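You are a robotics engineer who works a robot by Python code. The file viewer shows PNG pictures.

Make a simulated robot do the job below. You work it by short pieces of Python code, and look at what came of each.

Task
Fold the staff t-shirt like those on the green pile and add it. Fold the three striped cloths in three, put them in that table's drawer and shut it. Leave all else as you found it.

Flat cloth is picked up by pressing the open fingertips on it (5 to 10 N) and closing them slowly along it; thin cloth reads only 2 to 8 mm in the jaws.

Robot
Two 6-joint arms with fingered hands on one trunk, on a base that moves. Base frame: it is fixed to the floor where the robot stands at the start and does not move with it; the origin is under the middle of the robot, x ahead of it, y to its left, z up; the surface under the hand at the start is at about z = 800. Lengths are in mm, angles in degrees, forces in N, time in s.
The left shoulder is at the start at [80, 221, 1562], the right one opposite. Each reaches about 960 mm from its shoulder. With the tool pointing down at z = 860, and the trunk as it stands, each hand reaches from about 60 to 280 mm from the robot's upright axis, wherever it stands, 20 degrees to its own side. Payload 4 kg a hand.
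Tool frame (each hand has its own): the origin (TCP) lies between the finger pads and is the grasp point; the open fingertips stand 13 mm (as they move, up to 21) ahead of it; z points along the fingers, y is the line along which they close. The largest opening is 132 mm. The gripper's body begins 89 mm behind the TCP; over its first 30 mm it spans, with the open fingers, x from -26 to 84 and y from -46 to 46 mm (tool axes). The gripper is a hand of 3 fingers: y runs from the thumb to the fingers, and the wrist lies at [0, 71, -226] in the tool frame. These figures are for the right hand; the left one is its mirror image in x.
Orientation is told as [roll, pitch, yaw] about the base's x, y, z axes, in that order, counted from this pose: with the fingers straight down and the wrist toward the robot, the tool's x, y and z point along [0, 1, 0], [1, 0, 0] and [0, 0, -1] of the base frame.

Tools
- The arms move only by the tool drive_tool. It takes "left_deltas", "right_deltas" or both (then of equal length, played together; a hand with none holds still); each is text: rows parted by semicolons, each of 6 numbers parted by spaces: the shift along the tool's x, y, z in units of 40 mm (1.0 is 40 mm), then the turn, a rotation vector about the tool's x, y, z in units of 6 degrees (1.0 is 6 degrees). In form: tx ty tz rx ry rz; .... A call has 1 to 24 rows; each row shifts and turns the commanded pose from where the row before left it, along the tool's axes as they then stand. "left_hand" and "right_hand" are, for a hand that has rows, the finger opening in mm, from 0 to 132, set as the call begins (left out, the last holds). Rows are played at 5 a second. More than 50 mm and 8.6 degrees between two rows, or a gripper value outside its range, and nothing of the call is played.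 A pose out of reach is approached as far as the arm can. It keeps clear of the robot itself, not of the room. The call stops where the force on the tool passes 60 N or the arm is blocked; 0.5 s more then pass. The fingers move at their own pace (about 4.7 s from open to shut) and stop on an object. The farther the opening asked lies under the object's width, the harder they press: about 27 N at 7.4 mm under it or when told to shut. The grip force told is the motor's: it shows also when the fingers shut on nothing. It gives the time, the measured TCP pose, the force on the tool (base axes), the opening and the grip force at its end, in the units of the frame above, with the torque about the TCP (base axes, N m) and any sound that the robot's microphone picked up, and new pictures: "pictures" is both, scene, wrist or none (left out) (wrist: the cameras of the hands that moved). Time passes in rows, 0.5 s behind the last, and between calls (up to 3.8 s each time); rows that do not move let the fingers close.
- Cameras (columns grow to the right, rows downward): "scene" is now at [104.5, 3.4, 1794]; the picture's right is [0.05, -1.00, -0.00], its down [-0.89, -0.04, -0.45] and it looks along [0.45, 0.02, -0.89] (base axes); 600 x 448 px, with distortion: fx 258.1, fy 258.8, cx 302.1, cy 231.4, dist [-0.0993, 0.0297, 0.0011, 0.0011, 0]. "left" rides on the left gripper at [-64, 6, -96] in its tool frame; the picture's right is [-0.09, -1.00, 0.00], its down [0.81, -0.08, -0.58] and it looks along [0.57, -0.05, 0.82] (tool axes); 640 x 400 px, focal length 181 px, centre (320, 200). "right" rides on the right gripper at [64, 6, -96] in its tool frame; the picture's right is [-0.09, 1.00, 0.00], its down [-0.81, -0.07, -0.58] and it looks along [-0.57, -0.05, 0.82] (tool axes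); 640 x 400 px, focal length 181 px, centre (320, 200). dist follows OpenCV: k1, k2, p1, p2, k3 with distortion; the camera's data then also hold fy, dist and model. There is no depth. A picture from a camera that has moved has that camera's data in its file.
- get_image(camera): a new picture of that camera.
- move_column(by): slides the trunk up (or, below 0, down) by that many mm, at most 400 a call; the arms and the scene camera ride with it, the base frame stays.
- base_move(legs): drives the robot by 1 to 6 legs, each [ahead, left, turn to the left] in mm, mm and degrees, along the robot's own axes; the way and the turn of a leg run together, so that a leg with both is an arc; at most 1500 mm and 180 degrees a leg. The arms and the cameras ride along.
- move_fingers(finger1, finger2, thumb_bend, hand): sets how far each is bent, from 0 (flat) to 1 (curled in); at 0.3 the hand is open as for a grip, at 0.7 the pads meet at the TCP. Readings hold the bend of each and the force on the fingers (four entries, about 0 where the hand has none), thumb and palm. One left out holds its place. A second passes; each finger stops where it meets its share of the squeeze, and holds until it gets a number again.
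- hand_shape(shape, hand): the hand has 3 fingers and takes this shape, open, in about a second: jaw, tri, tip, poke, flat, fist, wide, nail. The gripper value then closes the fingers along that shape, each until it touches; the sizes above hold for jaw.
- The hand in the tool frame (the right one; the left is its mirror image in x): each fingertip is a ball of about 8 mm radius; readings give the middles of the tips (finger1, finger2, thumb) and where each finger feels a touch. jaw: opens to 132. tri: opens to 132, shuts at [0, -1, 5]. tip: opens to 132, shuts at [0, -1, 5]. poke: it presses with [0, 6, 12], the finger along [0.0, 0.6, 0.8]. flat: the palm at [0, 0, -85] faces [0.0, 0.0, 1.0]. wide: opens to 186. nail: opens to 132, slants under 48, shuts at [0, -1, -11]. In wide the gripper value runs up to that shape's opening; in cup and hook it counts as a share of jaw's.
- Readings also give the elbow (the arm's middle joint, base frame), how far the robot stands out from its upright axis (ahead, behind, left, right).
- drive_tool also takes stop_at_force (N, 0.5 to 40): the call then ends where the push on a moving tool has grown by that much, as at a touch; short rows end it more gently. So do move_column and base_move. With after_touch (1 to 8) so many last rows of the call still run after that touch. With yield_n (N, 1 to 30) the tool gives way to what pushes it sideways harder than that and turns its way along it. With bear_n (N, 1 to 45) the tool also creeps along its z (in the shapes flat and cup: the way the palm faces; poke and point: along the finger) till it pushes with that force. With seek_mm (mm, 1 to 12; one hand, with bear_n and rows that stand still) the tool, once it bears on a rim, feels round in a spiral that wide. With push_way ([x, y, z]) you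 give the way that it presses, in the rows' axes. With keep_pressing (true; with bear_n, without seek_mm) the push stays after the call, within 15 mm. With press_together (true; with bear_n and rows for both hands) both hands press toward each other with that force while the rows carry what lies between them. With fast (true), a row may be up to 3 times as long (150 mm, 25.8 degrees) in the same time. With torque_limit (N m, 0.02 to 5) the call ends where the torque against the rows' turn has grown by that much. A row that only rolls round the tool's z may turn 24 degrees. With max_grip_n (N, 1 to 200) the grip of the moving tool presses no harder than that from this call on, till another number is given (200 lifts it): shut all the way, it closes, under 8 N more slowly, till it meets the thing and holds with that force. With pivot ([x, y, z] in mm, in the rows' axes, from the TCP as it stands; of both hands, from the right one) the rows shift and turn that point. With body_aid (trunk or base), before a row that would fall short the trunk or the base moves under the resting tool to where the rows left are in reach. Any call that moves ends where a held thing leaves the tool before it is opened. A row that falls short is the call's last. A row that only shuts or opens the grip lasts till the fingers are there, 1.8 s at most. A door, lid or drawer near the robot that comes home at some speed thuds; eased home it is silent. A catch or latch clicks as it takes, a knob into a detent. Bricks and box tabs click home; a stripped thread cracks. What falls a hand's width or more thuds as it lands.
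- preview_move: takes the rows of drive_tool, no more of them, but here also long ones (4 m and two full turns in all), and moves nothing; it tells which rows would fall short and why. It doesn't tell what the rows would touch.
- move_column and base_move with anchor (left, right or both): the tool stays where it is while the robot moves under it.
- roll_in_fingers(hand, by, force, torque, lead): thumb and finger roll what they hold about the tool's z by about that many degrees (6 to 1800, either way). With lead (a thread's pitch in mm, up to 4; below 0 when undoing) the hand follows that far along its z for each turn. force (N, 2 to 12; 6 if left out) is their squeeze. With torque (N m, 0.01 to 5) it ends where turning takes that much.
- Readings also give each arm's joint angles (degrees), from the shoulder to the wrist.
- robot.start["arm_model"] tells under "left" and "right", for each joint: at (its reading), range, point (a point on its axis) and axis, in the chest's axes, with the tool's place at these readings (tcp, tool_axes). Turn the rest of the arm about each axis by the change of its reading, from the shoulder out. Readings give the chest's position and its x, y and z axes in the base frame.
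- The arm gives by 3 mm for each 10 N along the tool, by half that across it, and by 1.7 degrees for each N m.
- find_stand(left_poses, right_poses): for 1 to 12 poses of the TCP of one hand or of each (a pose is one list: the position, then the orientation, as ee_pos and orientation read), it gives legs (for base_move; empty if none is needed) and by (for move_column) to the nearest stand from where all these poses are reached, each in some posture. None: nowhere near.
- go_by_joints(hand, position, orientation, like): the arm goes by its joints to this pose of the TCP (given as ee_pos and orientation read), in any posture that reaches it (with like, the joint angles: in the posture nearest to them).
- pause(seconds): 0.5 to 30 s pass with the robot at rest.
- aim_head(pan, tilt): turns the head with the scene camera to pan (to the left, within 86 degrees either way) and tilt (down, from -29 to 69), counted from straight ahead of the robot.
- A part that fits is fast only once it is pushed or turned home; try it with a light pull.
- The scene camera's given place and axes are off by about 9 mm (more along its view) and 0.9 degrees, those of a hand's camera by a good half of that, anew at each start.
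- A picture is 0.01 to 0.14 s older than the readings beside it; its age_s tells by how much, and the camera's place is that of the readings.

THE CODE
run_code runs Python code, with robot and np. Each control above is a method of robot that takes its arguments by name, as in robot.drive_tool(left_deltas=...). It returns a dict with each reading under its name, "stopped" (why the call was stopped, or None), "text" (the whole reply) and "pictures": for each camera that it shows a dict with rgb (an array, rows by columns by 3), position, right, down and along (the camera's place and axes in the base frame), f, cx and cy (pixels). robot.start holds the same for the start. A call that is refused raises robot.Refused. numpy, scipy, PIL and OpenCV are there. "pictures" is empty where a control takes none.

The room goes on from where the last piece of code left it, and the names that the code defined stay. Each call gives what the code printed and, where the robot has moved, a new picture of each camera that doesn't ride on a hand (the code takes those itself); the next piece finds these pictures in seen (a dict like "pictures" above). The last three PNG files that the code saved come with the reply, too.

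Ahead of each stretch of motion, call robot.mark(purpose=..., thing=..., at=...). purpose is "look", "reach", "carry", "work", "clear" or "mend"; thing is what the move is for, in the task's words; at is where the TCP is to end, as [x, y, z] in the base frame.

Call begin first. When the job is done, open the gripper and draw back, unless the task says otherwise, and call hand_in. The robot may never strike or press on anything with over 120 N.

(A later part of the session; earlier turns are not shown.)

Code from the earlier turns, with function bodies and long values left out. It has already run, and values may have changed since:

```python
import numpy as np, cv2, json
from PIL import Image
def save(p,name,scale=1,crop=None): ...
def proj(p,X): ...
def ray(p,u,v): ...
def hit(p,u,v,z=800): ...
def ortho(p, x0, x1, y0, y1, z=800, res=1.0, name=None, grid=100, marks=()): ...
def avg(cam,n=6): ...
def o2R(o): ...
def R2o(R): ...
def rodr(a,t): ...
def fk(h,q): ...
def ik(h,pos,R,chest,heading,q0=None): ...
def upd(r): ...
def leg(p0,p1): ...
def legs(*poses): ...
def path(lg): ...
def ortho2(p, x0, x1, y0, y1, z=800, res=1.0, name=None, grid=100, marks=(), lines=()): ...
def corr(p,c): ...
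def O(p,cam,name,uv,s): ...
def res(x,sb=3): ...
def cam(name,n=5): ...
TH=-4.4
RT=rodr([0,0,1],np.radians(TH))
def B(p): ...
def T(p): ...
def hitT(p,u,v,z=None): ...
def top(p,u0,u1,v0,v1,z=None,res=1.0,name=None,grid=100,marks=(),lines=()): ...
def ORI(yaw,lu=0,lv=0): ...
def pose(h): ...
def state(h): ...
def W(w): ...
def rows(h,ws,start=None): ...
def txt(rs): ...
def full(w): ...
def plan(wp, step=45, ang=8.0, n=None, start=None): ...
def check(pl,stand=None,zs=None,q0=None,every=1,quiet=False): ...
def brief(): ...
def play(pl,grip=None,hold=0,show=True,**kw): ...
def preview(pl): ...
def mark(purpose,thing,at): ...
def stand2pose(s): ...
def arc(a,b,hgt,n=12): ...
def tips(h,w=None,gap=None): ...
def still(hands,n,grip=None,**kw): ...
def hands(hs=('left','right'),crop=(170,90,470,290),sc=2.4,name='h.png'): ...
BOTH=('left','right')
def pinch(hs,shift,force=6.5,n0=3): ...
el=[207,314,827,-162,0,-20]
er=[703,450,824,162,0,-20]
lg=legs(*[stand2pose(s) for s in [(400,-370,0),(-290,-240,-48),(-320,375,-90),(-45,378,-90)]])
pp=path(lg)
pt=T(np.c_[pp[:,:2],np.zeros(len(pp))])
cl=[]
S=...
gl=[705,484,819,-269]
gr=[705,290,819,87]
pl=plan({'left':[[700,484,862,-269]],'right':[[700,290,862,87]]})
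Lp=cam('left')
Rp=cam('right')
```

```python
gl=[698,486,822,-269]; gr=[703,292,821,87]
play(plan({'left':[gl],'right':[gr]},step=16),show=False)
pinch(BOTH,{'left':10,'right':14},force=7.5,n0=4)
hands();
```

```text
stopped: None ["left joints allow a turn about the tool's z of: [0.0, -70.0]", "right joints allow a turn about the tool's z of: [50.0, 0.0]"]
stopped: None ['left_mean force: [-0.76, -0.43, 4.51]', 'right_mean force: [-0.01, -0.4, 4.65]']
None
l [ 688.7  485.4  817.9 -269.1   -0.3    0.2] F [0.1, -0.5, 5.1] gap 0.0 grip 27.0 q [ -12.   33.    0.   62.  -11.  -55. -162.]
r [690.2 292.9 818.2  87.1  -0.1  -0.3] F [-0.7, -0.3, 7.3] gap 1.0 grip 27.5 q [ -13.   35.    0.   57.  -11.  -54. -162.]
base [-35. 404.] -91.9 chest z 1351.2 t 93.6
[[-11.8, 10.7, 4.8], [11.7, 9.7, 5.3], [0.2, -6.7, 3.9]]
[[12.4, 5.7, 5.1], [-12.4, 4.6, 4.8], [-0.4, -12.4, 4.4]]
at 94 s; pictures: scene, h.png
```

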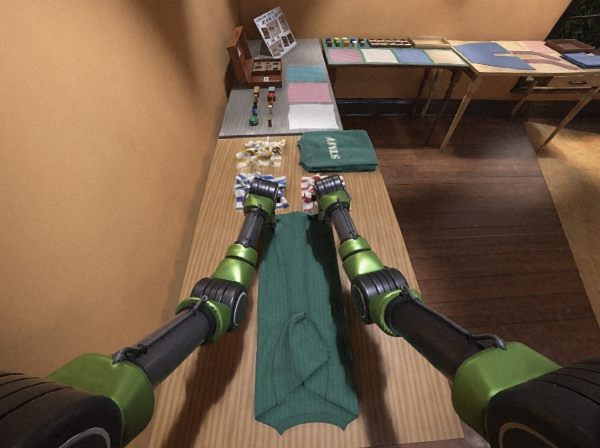

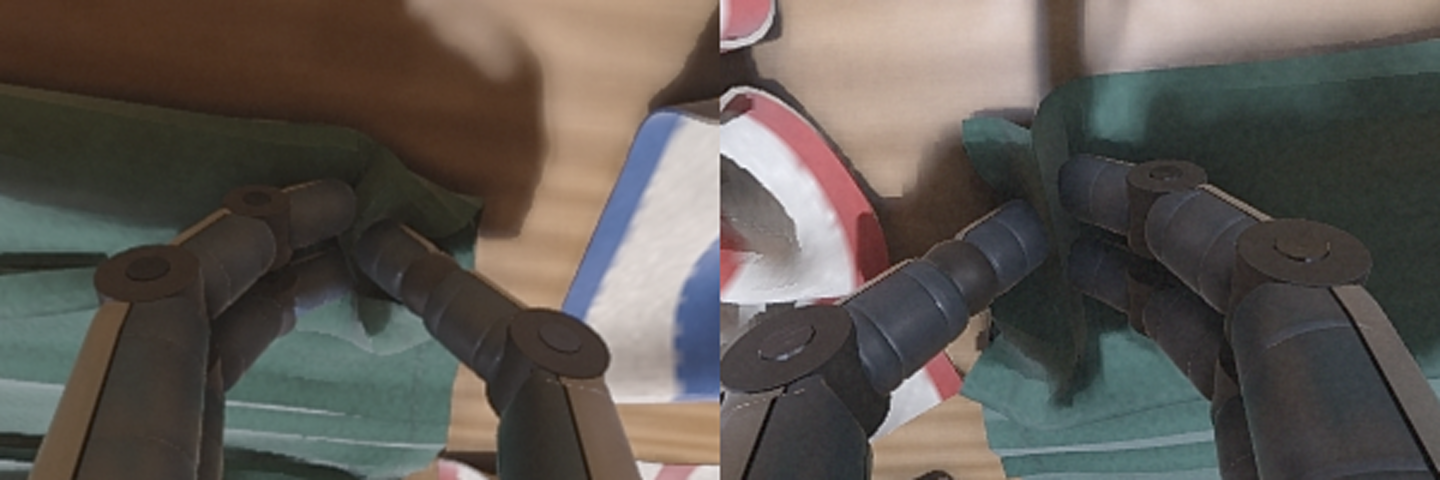

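```python
pl=plan({'left':[[590,487,915,-269],[490,490,1015,-269]],'right':[[590,292,915,87],[490,290,1015,87]]},step=35); check(pl,every=4); preview(pl)
mark('work','staff t-shirt, fold in half',[70,290,830])
play(pl)
r=upd(robot.base_move(legs=legs(stand2pose((-285,385,-90))),anchor='both')); print(r['stopped'],r['text'][-30:]); brief()
S=cam('scene');save(S,'s.png',2); hands(crop=(0,0,640,400),sc=1.3);
```

```text
l [ 667.  486.  840. -269.   -0.    0.] [ -12.   29.    0.   70.  -11.  -61. -163.] e0 elbow [ 262.  568. 1044.]
l [ 578.  487.  927. -269.    0.    0.] [ -14.   20.    0.  101.  -11.  -82. -165.] e0 elbow [ 206.  575. 1012.]
l [ 490.  490. 1015. -269.    0.    0.] [ -18.   16.    0.  123.  -13. -102. -167.] e0 elbow [ 185.  573. 1003.]
left worst 0.0 maxdq 9 elbow zmin 1003
r [668. 293. 840.  87.  -0.  -0.] [ -14.   32.    0.   67.  -11.  -60. -163.] e0 elbow [ 260.  226. 1052.]
r [578. 292. 927.  87.   0.   0.] [ -16.   21.    0.   99.  -11.  -81. -165.] e0 elbow [ 201.  220. 1015.]
r [ 490.  290. 1015.   87.    0.    0.] [ -19.   17.    0.  122.  -13. -101. -167.] e0 elbow [ 179.  222. 1006.]
right worst 0.0 maxdq 9 elbow zmin 1006
every row is in reach
left fingertips at the last pose, as now bent (base frame): [[633.0, 118.0, 1007.0], [633.0, 94.0, 1007.0], [649.0, 105.0, 1008.0]]
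right fingertips at the last pose, as now bent (base frame): [[620.0, -104.0, 1008.0], [624.0, -80.0, 1008.0], [641.0, -94.0, 1008.0]]
stopped: None ["left joints allow a turn about the tool's z of: [0.0, -40.0]", "right joints allow a turn about the tool's z of: [40.0, 0.0]"]
l [ 490.   489.4 1012.5 -269.1    0.1   -0.3] F [0.0, 0.2, -0.9] gap 0.0 grip 26.7 q [ -18.   16.    0.  124.  -14. -102. -167.]
r [ 490.2  290.3 1011.9   87.     0.3    0.1] F [0.0, -0.5, -0.4] gap 0.7 grip 26.9 q [ -19.   17.    0.  122.  -13. -101. -167.]
base [-35. 404.] -91.9 chest z 1351.2 t 96.0
None ]]
head pan, tilt: [0.0, 55.0]
l [ 489.2  485.4 1011.7 -269.1    0.2   -0.4] F [-0.5, 0.8, -0.8] gap 0.0 grip 27.0 q [ -11.   48.    0.   66.   -8.  -76. -169.]
r [ 488.   286.3 1011.4   86.5    0.2    0.2] F [-0.1, 0.1, -0.5] gap 0.7 grip 26.7 q [ -12.   49.    0.   66.  -10.  -76. -166.]
base [-286.  385.] -90.6 chest z 1351.2 t 102.0
at 102 s; pictures: scene, s.png, h.png
```

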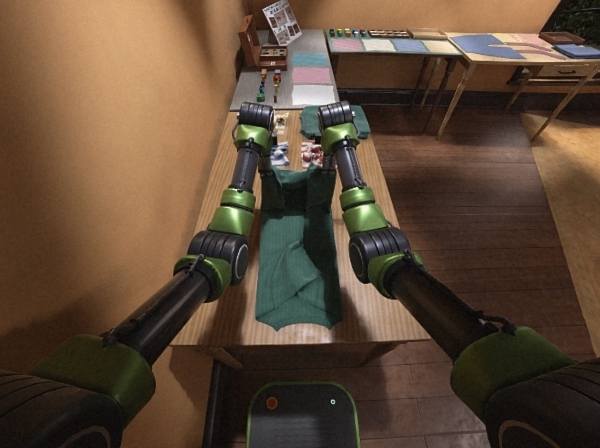

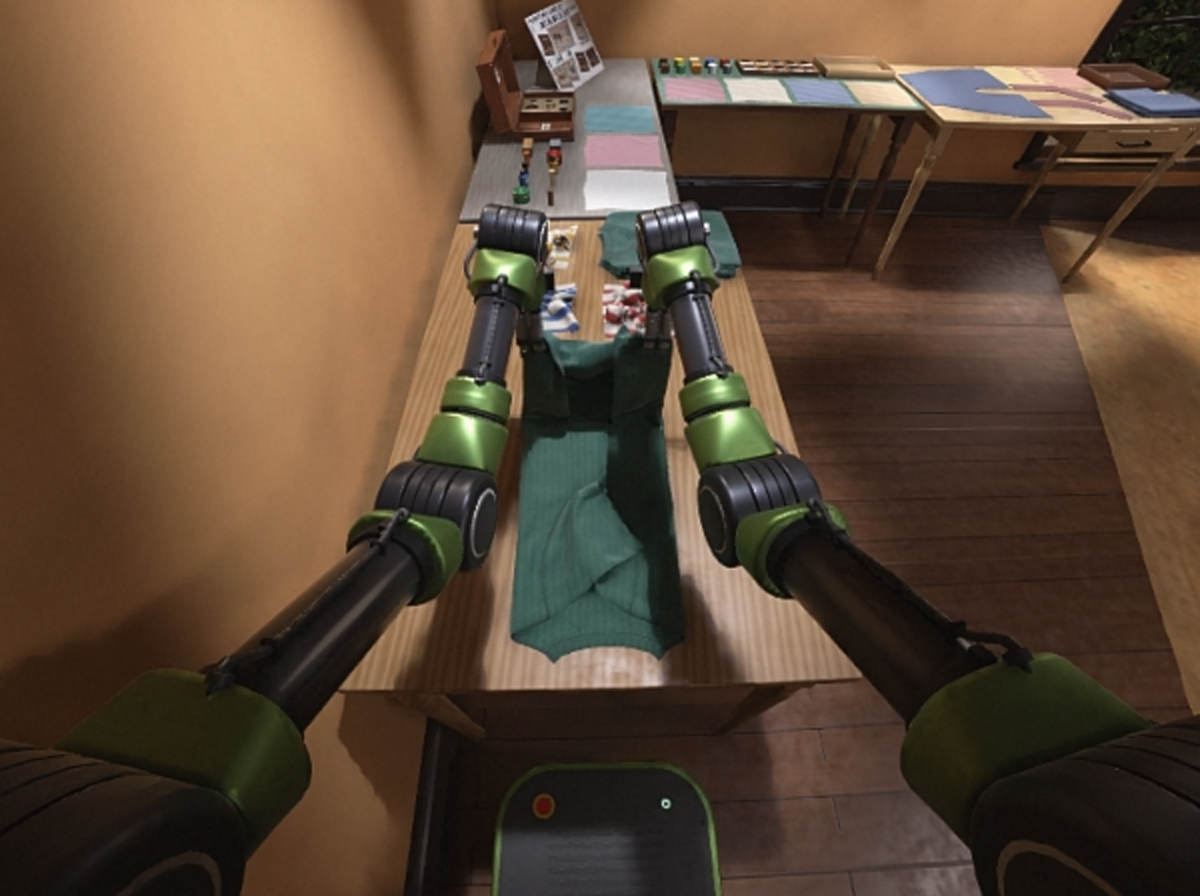

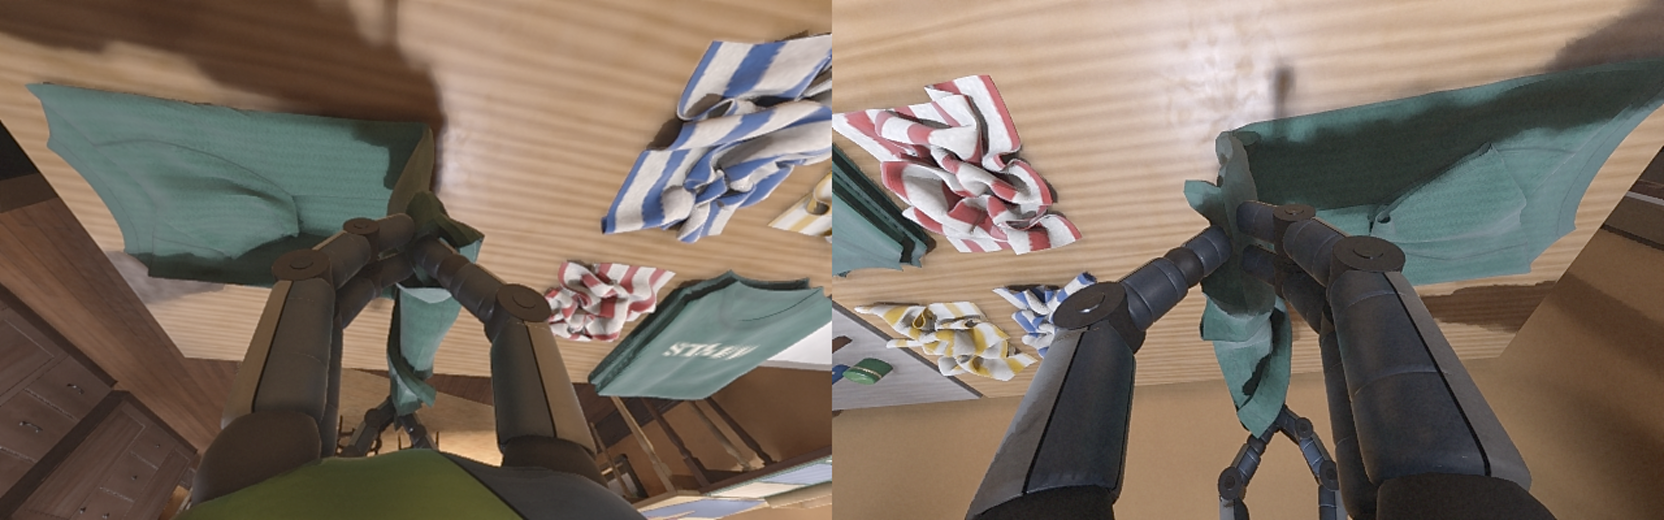

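```python
r=upd(robot.base_move(legs=[[-215,0,0]])); print(r['stopped']); brief()
el=[82,490,836,-269,-15,0]; er=[84,290,836,87,-15,0]
pl=plan({'left':[el],'right':[er]},step=28); check(pl,every=4); preview(pl)
play(pl)
S=cam('scene');top(S,-50,500,200,600,res=0.5,name='c.png',grid=50); hands(crop=(0,0,640,400),sc=1.3);
```

```text
None
l [ 276.4  492.5 1011.4 -268.6    0.3   -0.4] F [0.1, -0.1, -0.2] gap 0.0 grip 26.9 q [ -11.   48.    0.   66.   -8.  -76. -169.]
r [ 276.8  293.5 1011.2   86.9    0.2    0.2] F [-0.1, 0.0, -0.5] gap 0.7 grip 26.8 q [ -12.   49.    0.   66.  -10.  -76. -166.]
base [-499.  385.] -89.6 chest z 1351.2 t 104.6
l [ 257.  492.  994. -269.   -1.   -0.] [ -11.   44.    0.   71.   -9.  -75. -168.] e0 elbow [-138.  552. 1107.]
l [ 179.  491.  924. -269.   -7.   -0.] [ -14.   24.    0.   91.  -11.  -70. -166.] e0 elbow [-236.  564. 1025.]
l [ 101.  490.  854. -269.  -13.   -0.] [ -17.    6.    0.  102.  -16.  -58. -160.] e0 elbow [-342.  584.  983.]
l [  82.  490.  836. -269.  -15.    0.] [ -18.    2.    0.  104.  -19.  -54. -158.] e0 elbow [-368.  591.  979.]
left worst 0.0 maxdq 6 elbow zmin 979
r [258. 293. 994.  87.  -1.   0.] [ -12.   44.    0.   71.  -11.  -75. -165.] e0 elbow [-136.  227. 1107.]
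r [180. 292. 924.  87.  -7.   0.] [ -14.   24.    0.   91.  -14.  -70. -163.] e0 elbow [-233.  213. 1026.]
r [103. 290. 854.  87. -13.   0.] [ -18.    7.    0.  102.  -19.  -58. -156.] e0 elbow [-338.  190.  984.]
r [ 84. 290. 836.  87. -15.   0.] [ -19.    3.    0.  103.  -21.  -55. -154.] e0 elbow [-363.  183.  979.]
right worst 0.0 maxdq 6 elbow zmin 979
every row is in reach
left fingertips at the last pose, as now bent (base frame): [[228.0, 150.0, 829.0], [228.0, 126.0, 830.0], [242.0, 137.0, 834.0]]
right fingertips at the last pose, as now bent (base frame): [[216.0, -73.0, 830.0], [220.0, -49.0, 831.0], [235.0, -63.0, 836.0]]
stopped: None ["left joints allow a turn about the tool's z of: [10.0, -100.0]", "right joints allow a turn about the tool's z of: [100.0, -10.0]"]
l [  80.1  490.2  837.  -268.8  -15.1   -0. ] F [1.3, 0.2, 0.2] gap 0.0 grip 26.8 q [ -18.    2.    0.  104.  -19.  -54. -158.]
r [ 82.6 289.9 837.2  86.9 -15.    0.1] F [0.4, -0.7, 0.6] gap 0.5 grip 27.0 q [ -19.    3.    0.  104.  -22.  -55. -154.]
base [-499.  385.] -89.6 chest z 1351.2 t 108.4
at 108 s; pictures: scene, c.png, h.png
```

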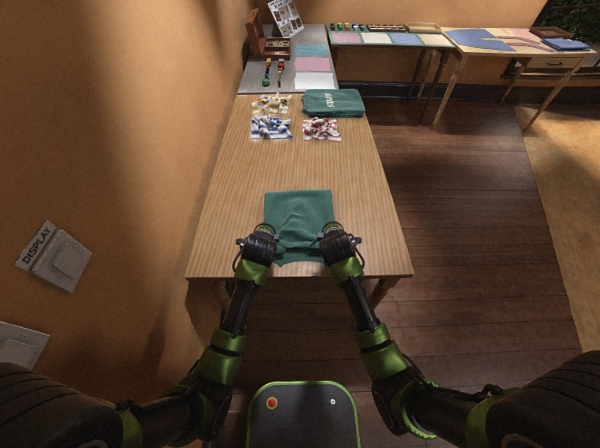

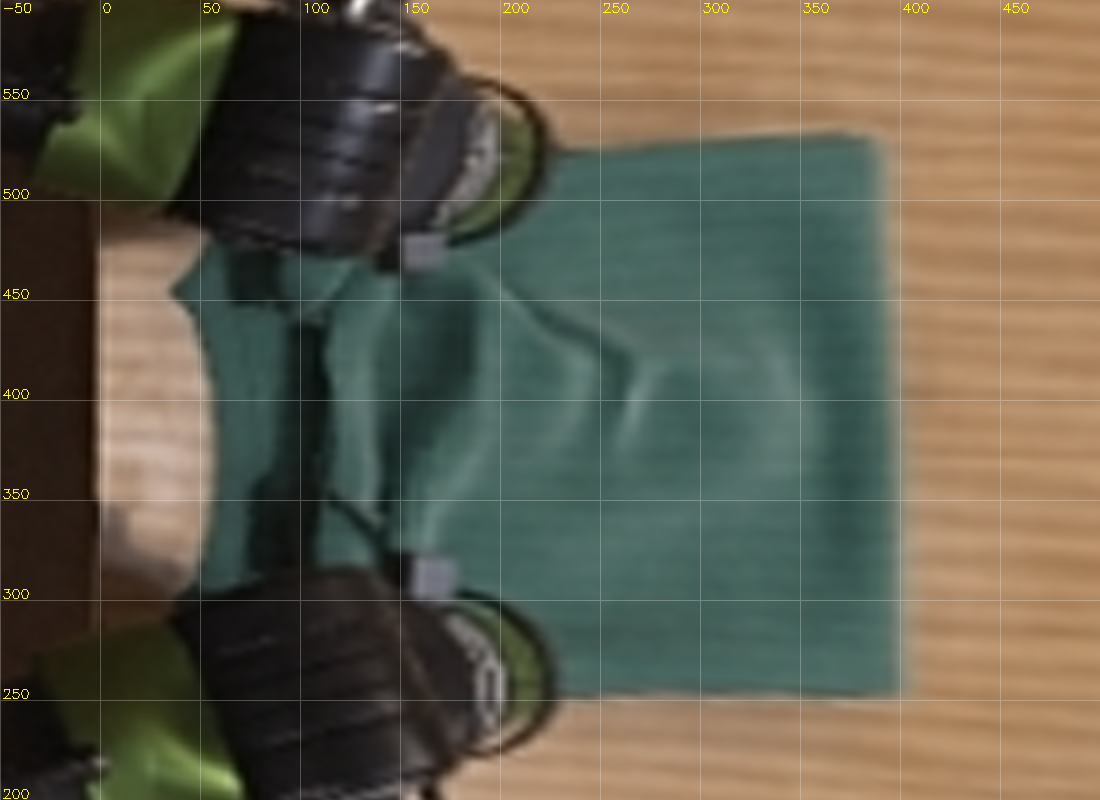

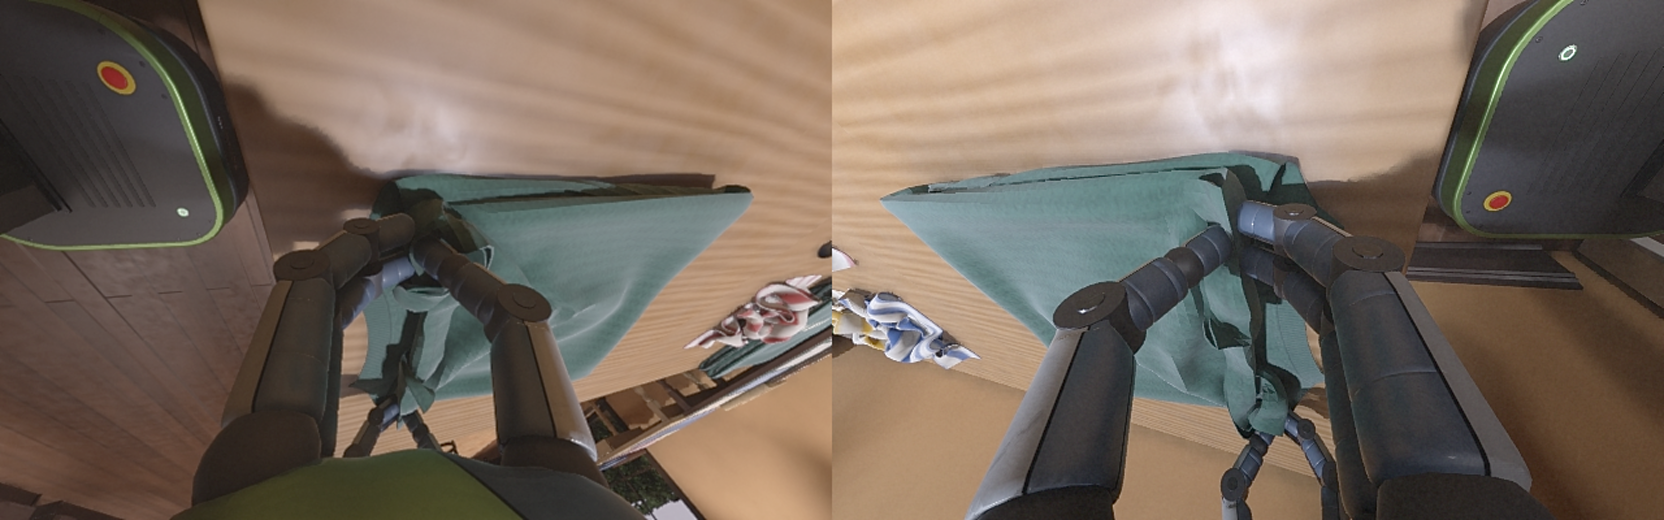

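```python
el=[62,494,829,-269,-24,0]; er=[60,286,829,87,-24,0]
pl=plan({'left':[el],'right':[er]},step=12,ang=4); check(pl,quiet=True); preview(pl)
play(pl)
mark('clear','staff t-shirt',[120,290,890])
still(BOTH,3,grip=28)
hands(name='h1.png')
pl=plan({'left':[[42,494,832,-269,-22,0],[45,490,875,-269,-12,0],[150,470,880,-269,0,0]],'right':[[40,286,832,87,-22,0],[43,290,875,87,-12,0],[150,310,880,87,0,0]]},step=28); check(pl,quiet=True);preview(pl)
play(pl)
S=cam('scene');top(S,-50,500,200,600,res=0.5,name='c.png',grid=50); hands(crop=(0,0,640,400),sc=1.3);
```

```text
left worst 0.0 maxdq 4 elbow zmin 975
right worst 0.0 maxdq 4 elbow zmin 975
every row is in reach
left fingertips at the last pose, as now bent (base frame): [[211.0, 155.0, 820.0], [211.0, 131.0, 821.0], [225.0, 143.0, 827.0]]
right fingertips at the last pose, as now bent (base frame): [[194.0, -75.0, 821.0], [198.0, -52.0, 822.0], [213.0, -66.0, 830.0]]
stopped: None ["left joints allow a turn about the tool's z of: [10.0, -120.0]", "right joints allow a turn about the tool's z of: [110.0, -10.0]"]
l [  62.4  493.8  828.8 -268.9  -23.8    0. ] F [0.6, -0.1, 0.7] gap 0.0 grip 27.1 q [ -19.   -6.    0.  107.  -27.  -43. -150.]
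r [ 60.  286.  829.1  87.1 -24.1  -0.1] F [1.0, -0.9, 0.7] gap 0.5 grip 27.3 q [ -21.   -6.    0.  107.  -31.  -44. -145.]
base [-499.  385.] -89.6 chest z 1351.3 t 109.8
stopped: None ['left_mean force: [0.47, 0.1, 0.33]', 'right_mean force: [0.63, -1.1, 0.44]']
left worst 0.0 maxdq 10 elbow zmin 975
right worst 0.0 maxdq 10 elbow zmin 975
every row is in reach
left fingertips at the last pose, as now bent (base frame): [[282.0, 125.0, 875.0], [280.0, 101.0, 875.0], [326.0, 111.0, 876.0]]
right fingertips at the last pose, as now bent (base frame): [[268.0, -56.0, 874.0], [271.0, -32.0, 874.0], [314.0, -50.0, 875.0]]
stopped: None ["left joints allow a turn about the tool's z of: [0.0, -90.0]", "right joints allow a turn about the tool's z of: [90.0, -10.0]"]
l [ 150.   469.7  879.9 -269.3   -0.2   -0. ] F [-0.6, 0.4, 0.0] gap 29.3 grip 0.1 q [ -16.   23.    0.   88.  -11.  -72. -164.]
r [150.6 310.3 878.9  87.    0.1  -0. ] F [-0.1, -0.4, 0.4] gap 28.3 grip 0.1 q [ -17.   24.    0.   87.  -13.  -72. -161.]
base [-499.  385.] -89.6 chest z 1351.2 t 114.0
at 114 s; pictures: scene, h1.png, c.png, h.png
```

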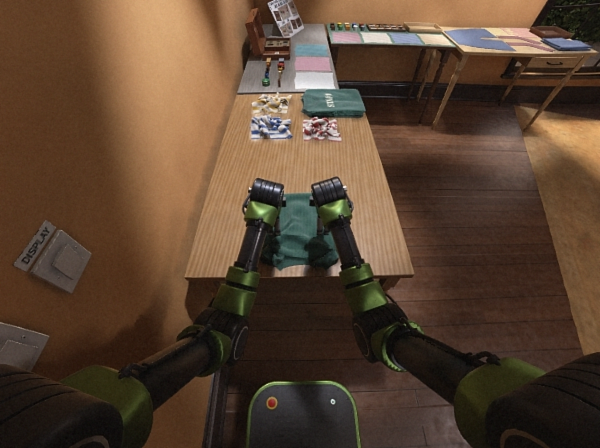

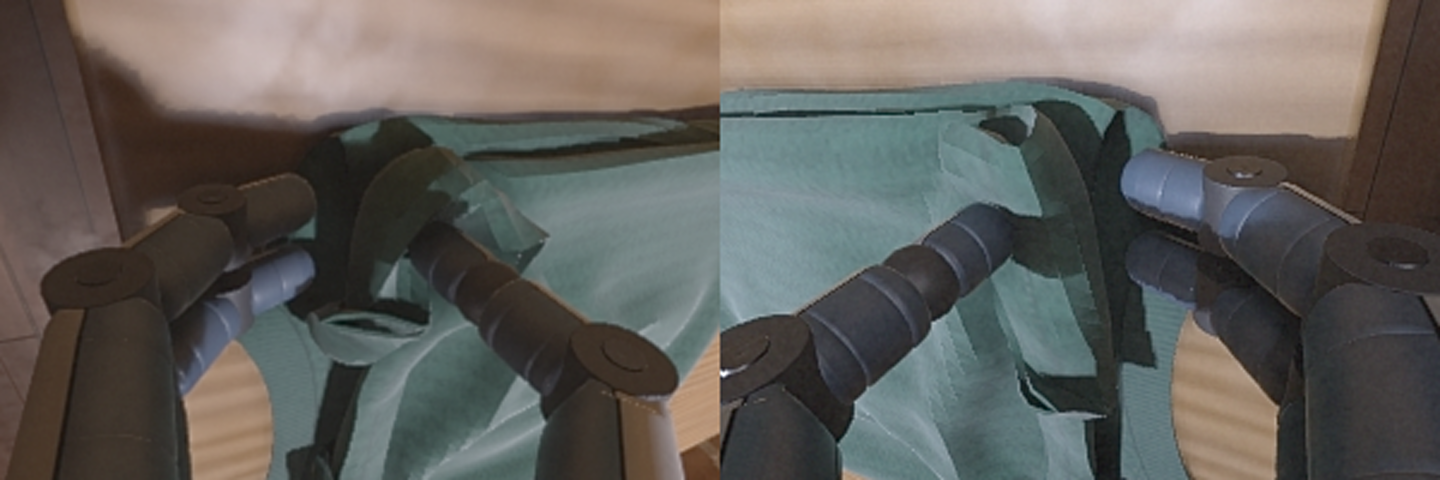

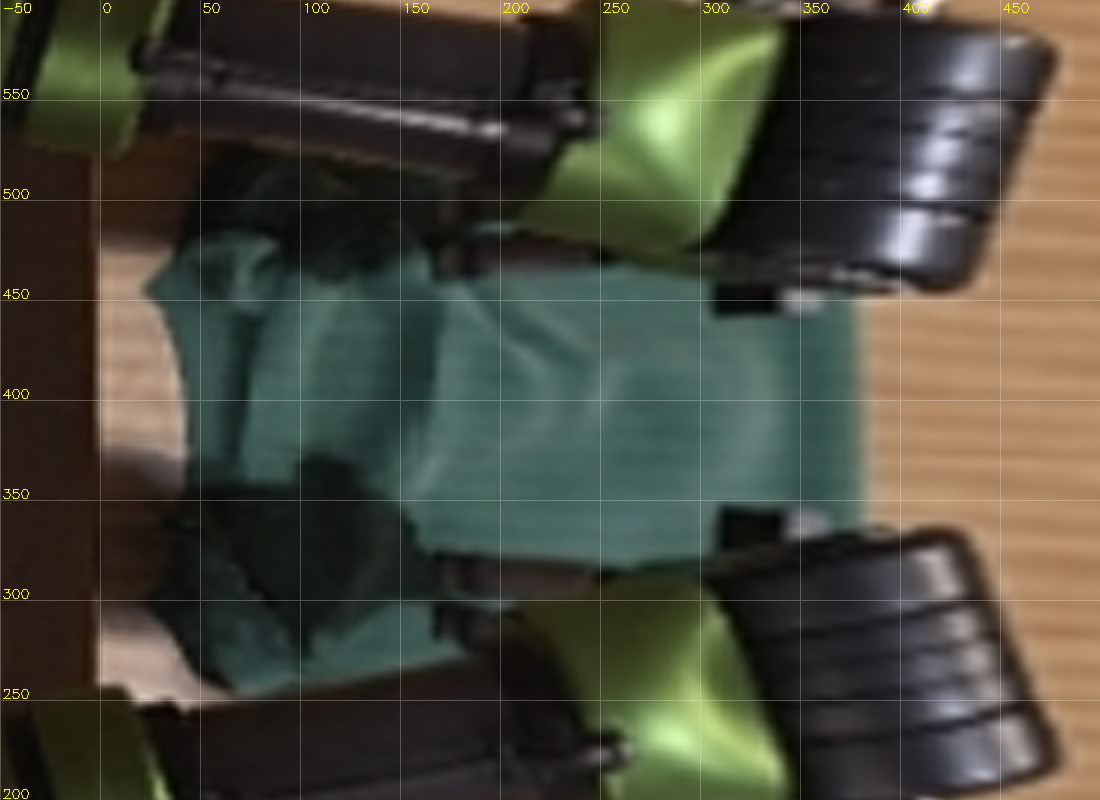

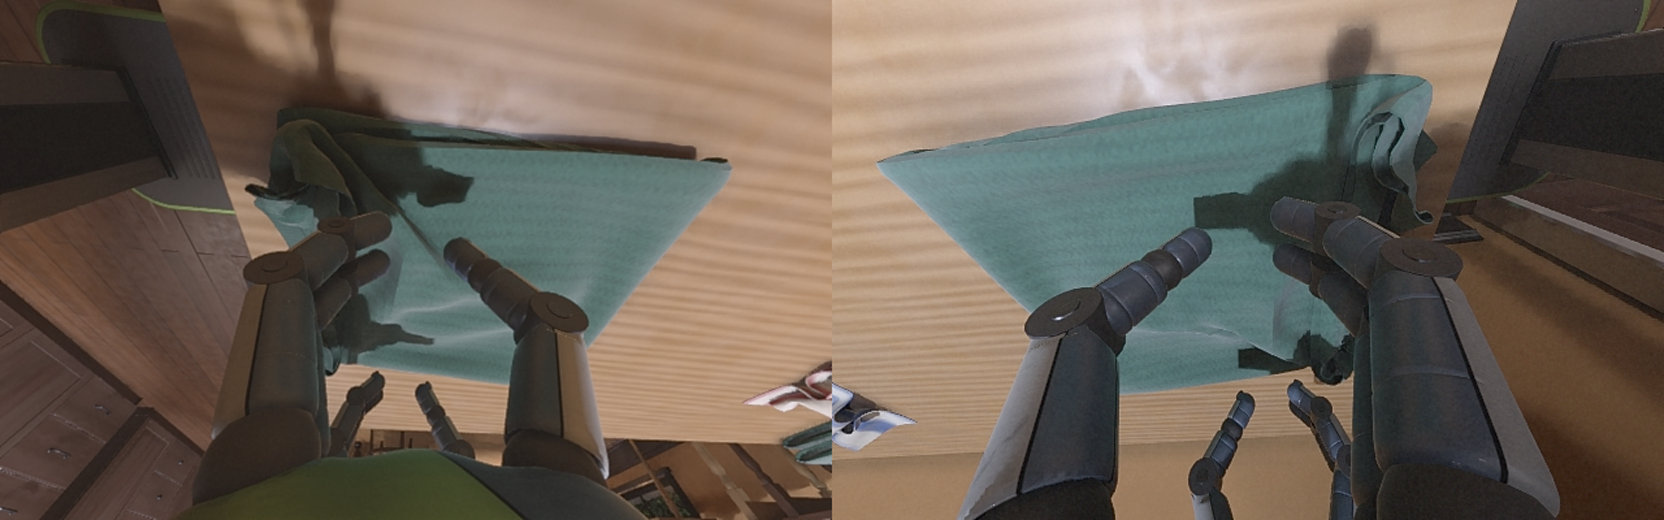

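```python
Lp=cam('left',8);Rp=cam('right',8)
def gam(p,g=0.6): q=dict(p); q['rgb']=(255*(p['rgb']/255.)**g).astype(np.uint8); return q
save(gam(Lp),'l.png',5,(170,60,400,300)); save(gam(Rp),'r.png',5,(290,40,520,310))
a=top(gam(Lp),-20,400,390,560,z=806,res=0.35,name='a.png',grid=50);b=top(gam(Rp),-20,400,220,390,z=806,res=0.35,name='b.png',grid=50)
Image.fromarray(np.vstack([np.array(Image.open('a.png')),np.array(Image.open('b.png'))])).save('a.png');import os;os.remove('b.png')
```

```text
at 114 s; pictures: l.png, r.png, a.png
```

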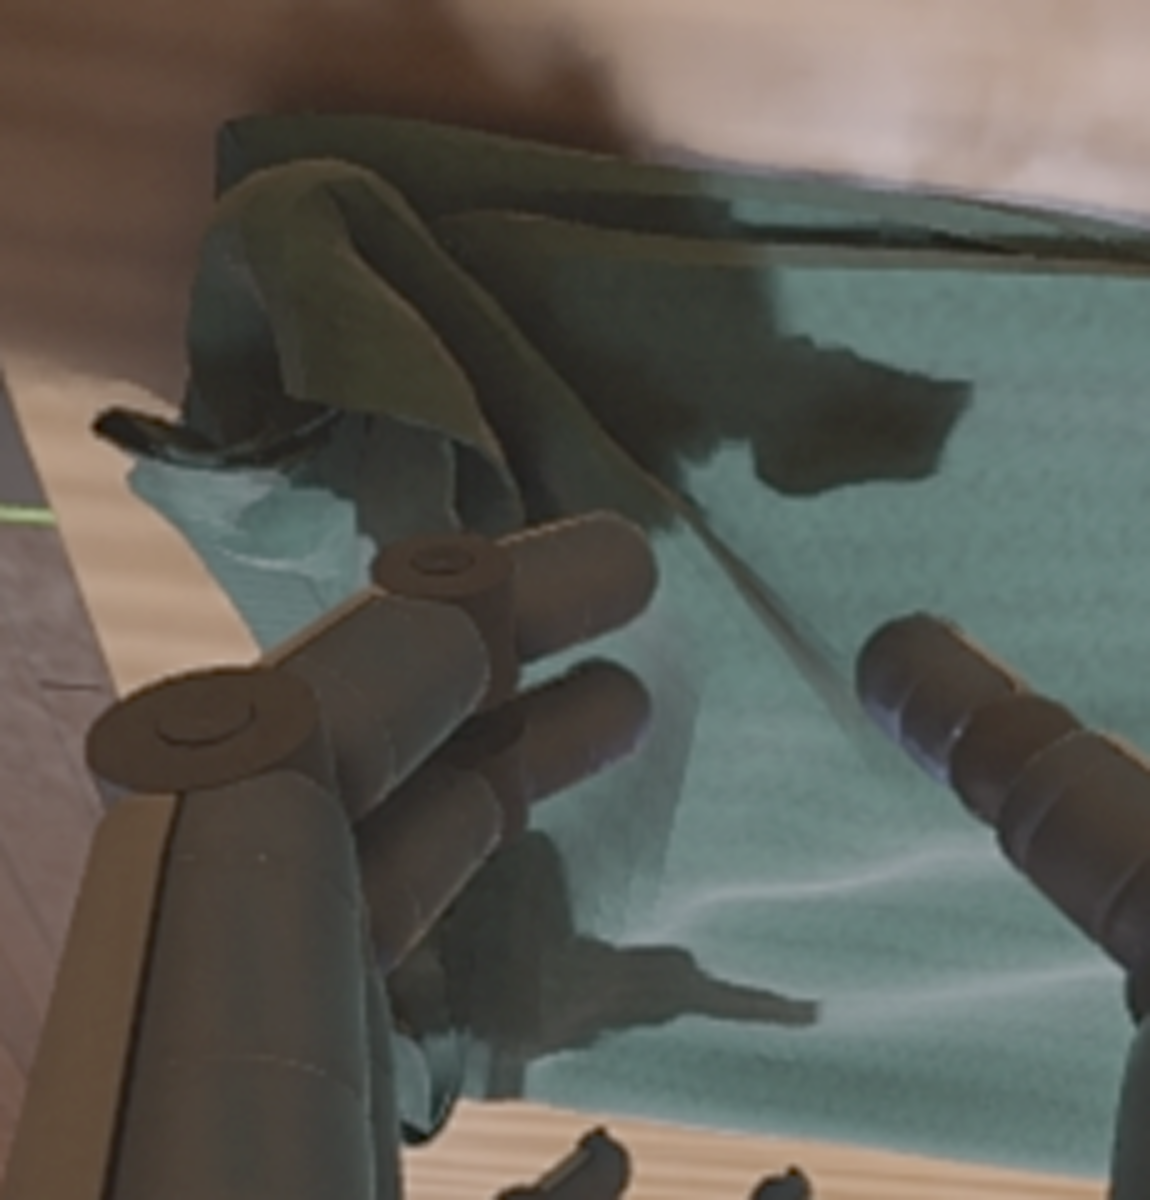

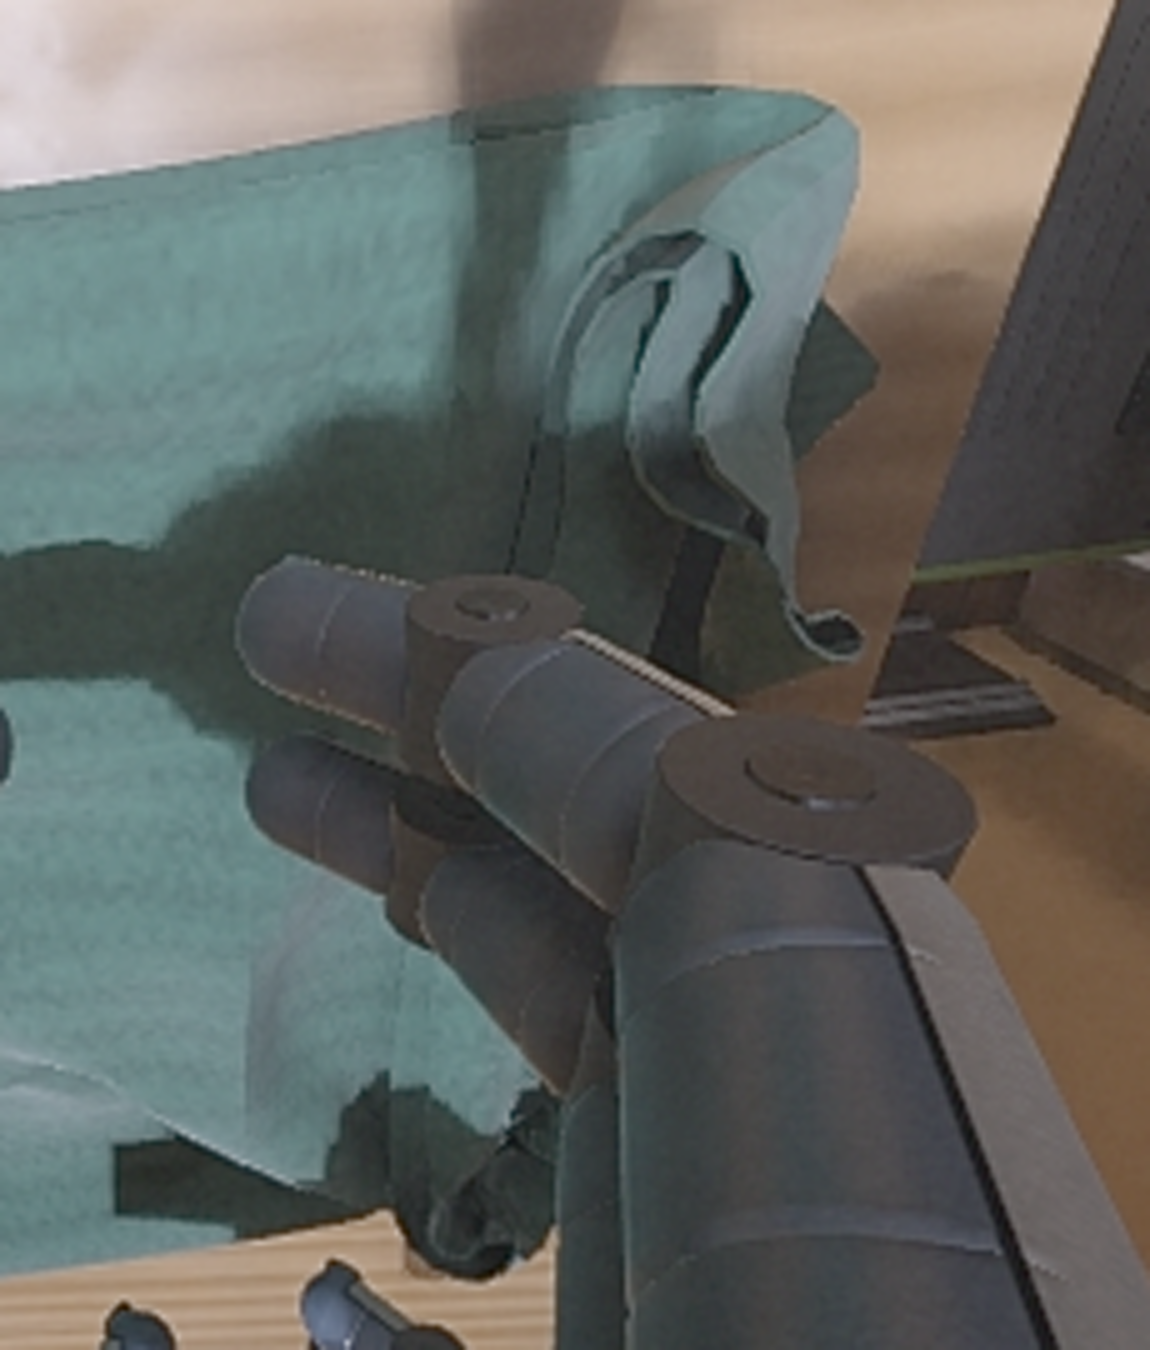

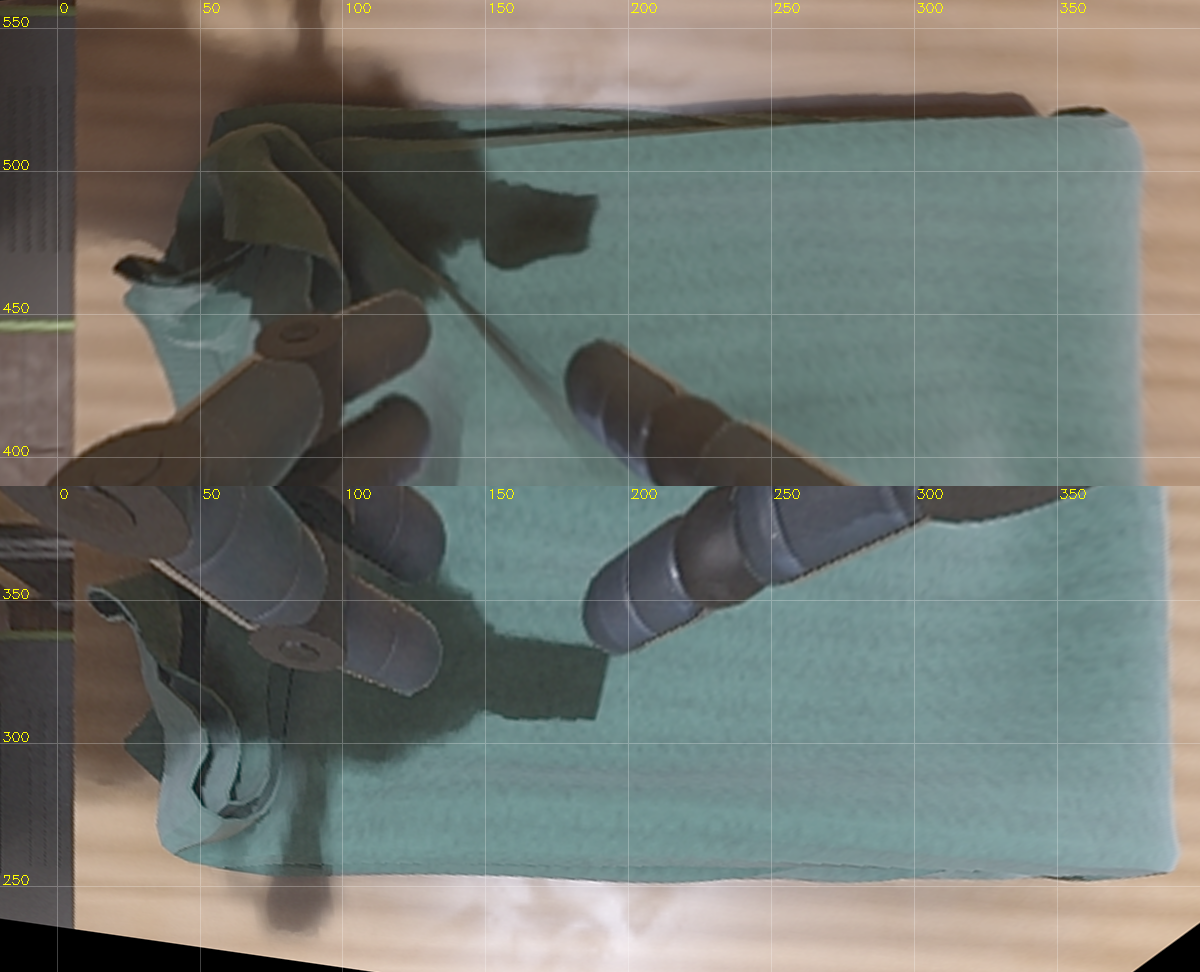

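```python
mark('work','staff t-shirt, slide its open end over the table edge',[70,310,822])
play(plan({'left':[[155,472,832,-269]],'right':[[155,308,832,87]]},step=25),show=False)
still(BOTH,4,bear_n=3); brief()
def slide(d,n,force):
    args={}
    for h,dd in d.items():
        p,Rm=pose(h); v=Rm.T@(RT@np.r_[dd,0])/40/n; args[h+'_deltas']=txt([np.r_[v,0,0,0]]*n)
    r=upd(robot.drive_tool(**args,bear_n=force)); print(r['stopped']); brief()
slide({'left':[-45,0],'right':[-45,0]},5,3)
Lp=cam('left');Rp=cam('right')
def both_top(u0,u1,vs,z=806,res=0.4,name='a.png',marks=()):
    top(gam(Lp,.7),u0,u1,vs[1],vs[2],z=z,res=res,name='/tmp/a.png',grid=50,marks=marks);top(gam(Rp,.7),u0,u1,vs[0],vs[1],z=z,res=res,name='/tmp/b.png',grid=50,marks=marks)
    Image.fromarray(np.vstack([np.array(Image.open('/tmp/a.png')),np.array(Image.open('/tmp/b.png'))])).save(name)
both_top(-80,400,(220,390,560)); hands(crop=(0,0,640,400),sc=1.3);
```

```text
stopped: None ["left joints allow a turn about the tool's z of: [0.0, -150.0]", "right joints allow a turn about the tool's z of: [150.0, -10.0]"]
stopped: None ['left_mean force: [0.1, 0.51, 0.18]', 'right_mean force: [0.29, -0.27, 0.43]']
l [ 155.3  471.4  827.7 -268.8   -0.1   -0.1] F [0.1, 0.5, 0.6] gap 29.3 grip 0.1 q [ -15.   22.    0.   80.  -12.  -64. -162.]
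r [155.  308.3 827.8  87.    0.1  -0.1] F [0.4, -0.3, 0.7] gap 28.3 grip 0.1 q [ -16.   23.    0.   80.  -14.  -64. -159.]
base [-499.  385.] -89.6 chest z 1351.3 t 116.1
None
l [ 110.4  471.9  824.7 -268.8   -0.1   -0. ] F [0.9, -1.4, 1.9] gap 26.9 grip 0.0 q [ -17.   15.    0.   90.  -12.  -67. -161.]
r [110.3 307.9 824.5  86.9  -0.   -0.1] F [0.9, -0.1, 1.5] gap 28.3 grip 0.0 q [ -18.   16.    0.   89.  -14.  -67. -158.]
base [-499.  385.] -89.6 chest z 1351.3 t 117.8
at 118 s; pictures: scene, b.png, a.png, h.png
```

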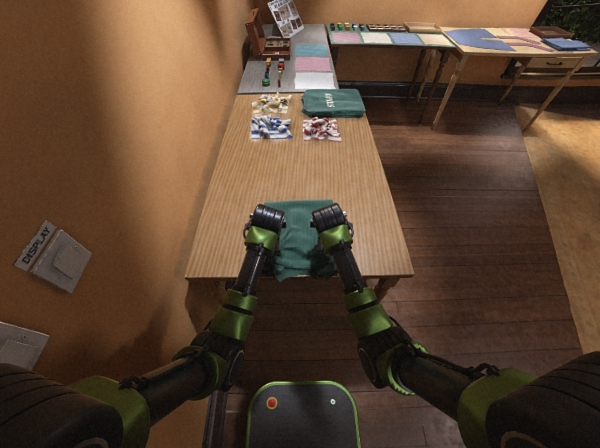

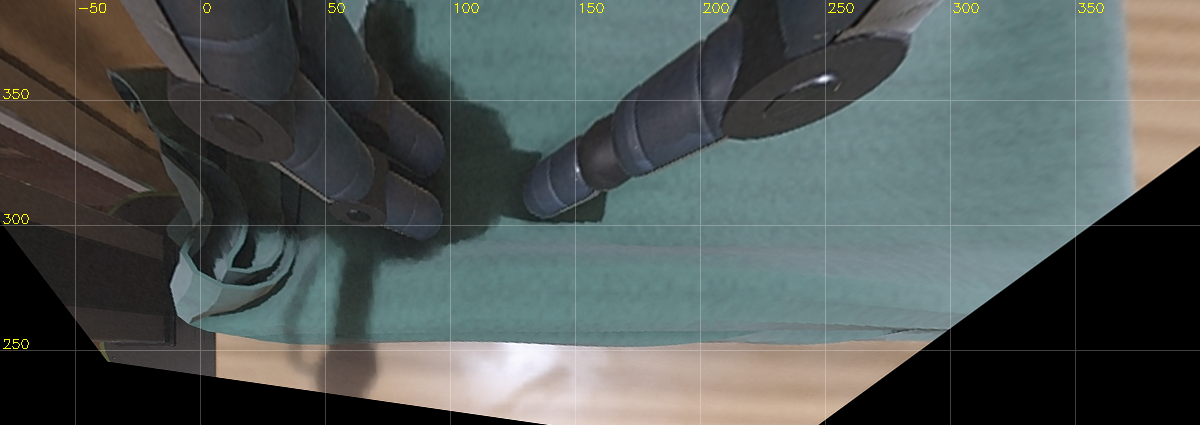

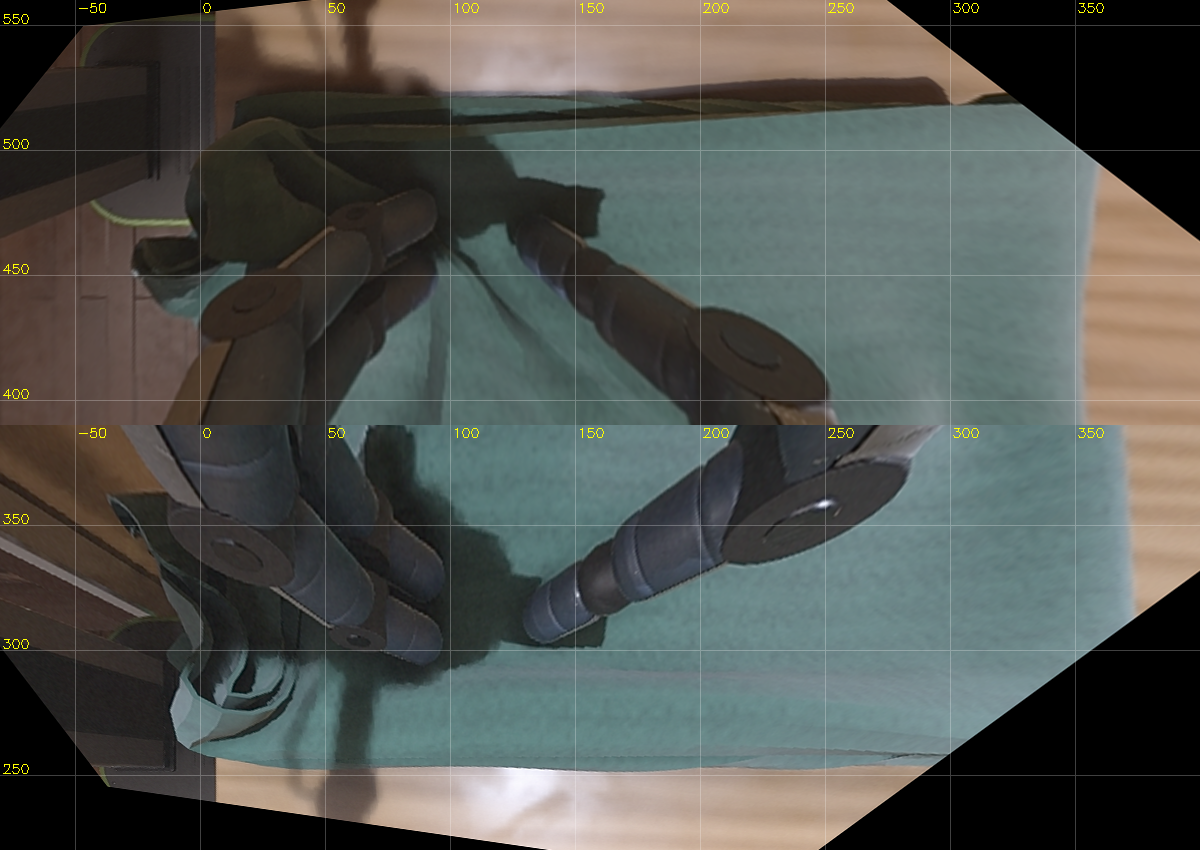

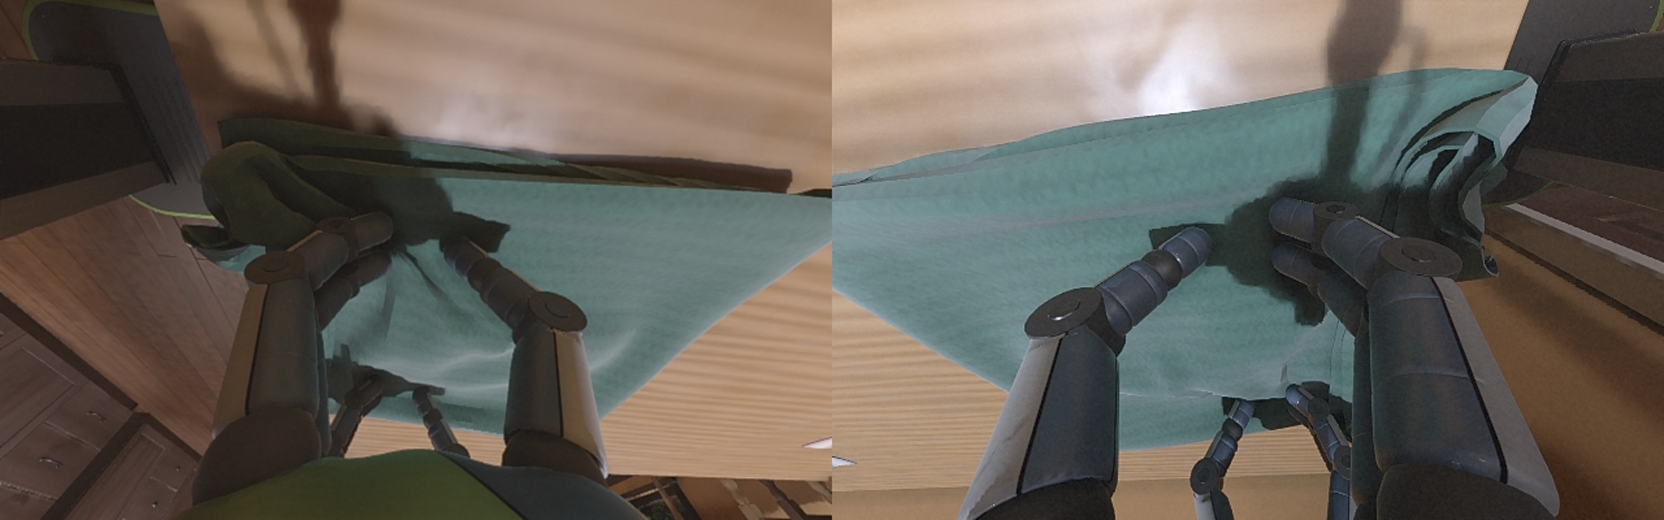

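```python
slide({'left':[-38,0],'right':[-38,0]},4,3.5)
mark('reach','staff t-shirt, overhanging open end',[-10,290,812])
wl=[[68,474,862,-269,-3,0],[-10,484,872,-269,-15,0],[-75,488,845,-269,-28,0]]
wr=[[68,306,862,87,-3,0],[-10,296,872,87,-15,0],[-75,290,845,87,-28,0]]
pl=plan({'left':wl,'right':wr},step=25,ang=5); check(pl,every=3); preview(pl)
```

```text
None
l [  72.8  472.3  823.9 -268.8   -0.2   -0. ] F [1.7, -0.8, 2.5] gap 29.3 grip 0.0 q [ -18.   10.    0.   97.  -13.  -68. -160.]
r [ 72.1 308.3 823.8  87.   -0.   -0.1] F [1.4, -0.2, 2.1] gap 27.6 grip 0.1 q [ -19.   10.    0.   96.  -15.  -69. -157.]
base [-499.  385.] -89.6 chest z 1351.3 t 119.2
l [  71.  473.  848. -269.   -1.   -0.] [ -18.   10.    0.  100.  -13.  -71. -161.] e0 elbow [-323.  574.  990.]
l [  14.  482.  871. -269.  -11.    0.] [ -22.   -3.    0.  117.  -19.  -66. -157.] e0 elbow [-406.  600.  975.]
l [ -55.  487.  858. -269.  -24.    0.] [ -30.  -21.    0.  125.  -36.  -50. -140.] e0 elbow [-506.  654.  987.]
l [ -75.  488.  845. -269.  -28.    0.] [ -34.  -26.    0.  124.  -47.  -46. -128.] e0 elbow [-529.  678.  997.]
left worst 0.0 maxdq 12 elbow zmin 975
r [ 71. 307. 848.  87.  -1.  -0.] [ -19.   10.    0.   99.  -15.  -72. -158.] e0 elbow [-320.  200.  990.]
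r [ 14. 299. 871.  87. -11.   0.] [ -23.   -3.    0.  116.  -22.  -67. -154.] e0 elbow [-401.  173.  975.]
r [-55. 292. 858.  87. -24.   0.] [ -32.  -20.    0.  125.  -39.  -53. -136.] e0 elbow [-499.  115.  986.]
r [-75. 290. 845.  87. -28.   0.] [ -36.  -25.    0.  124.  -50.  -49. -124.] e0 elbow [-521.   91.  996.]
right worst 0.0 maxdq 12 elbow zmin 975
every row is in reach
left fingertips at the last pose, as now bent (base frame): [[63.0, 161.0, 830.0], [61.0, 137.0, 830.0], [101.0, 146.0, 852.0]]
right fingertips at the last pose, as now bent (base frame): [[46.0, -60.0, 829.0], [49.0, -36.0, 830.0], [86.0, -53.0, 851.0]]
at 119 s; pictures: scene
```

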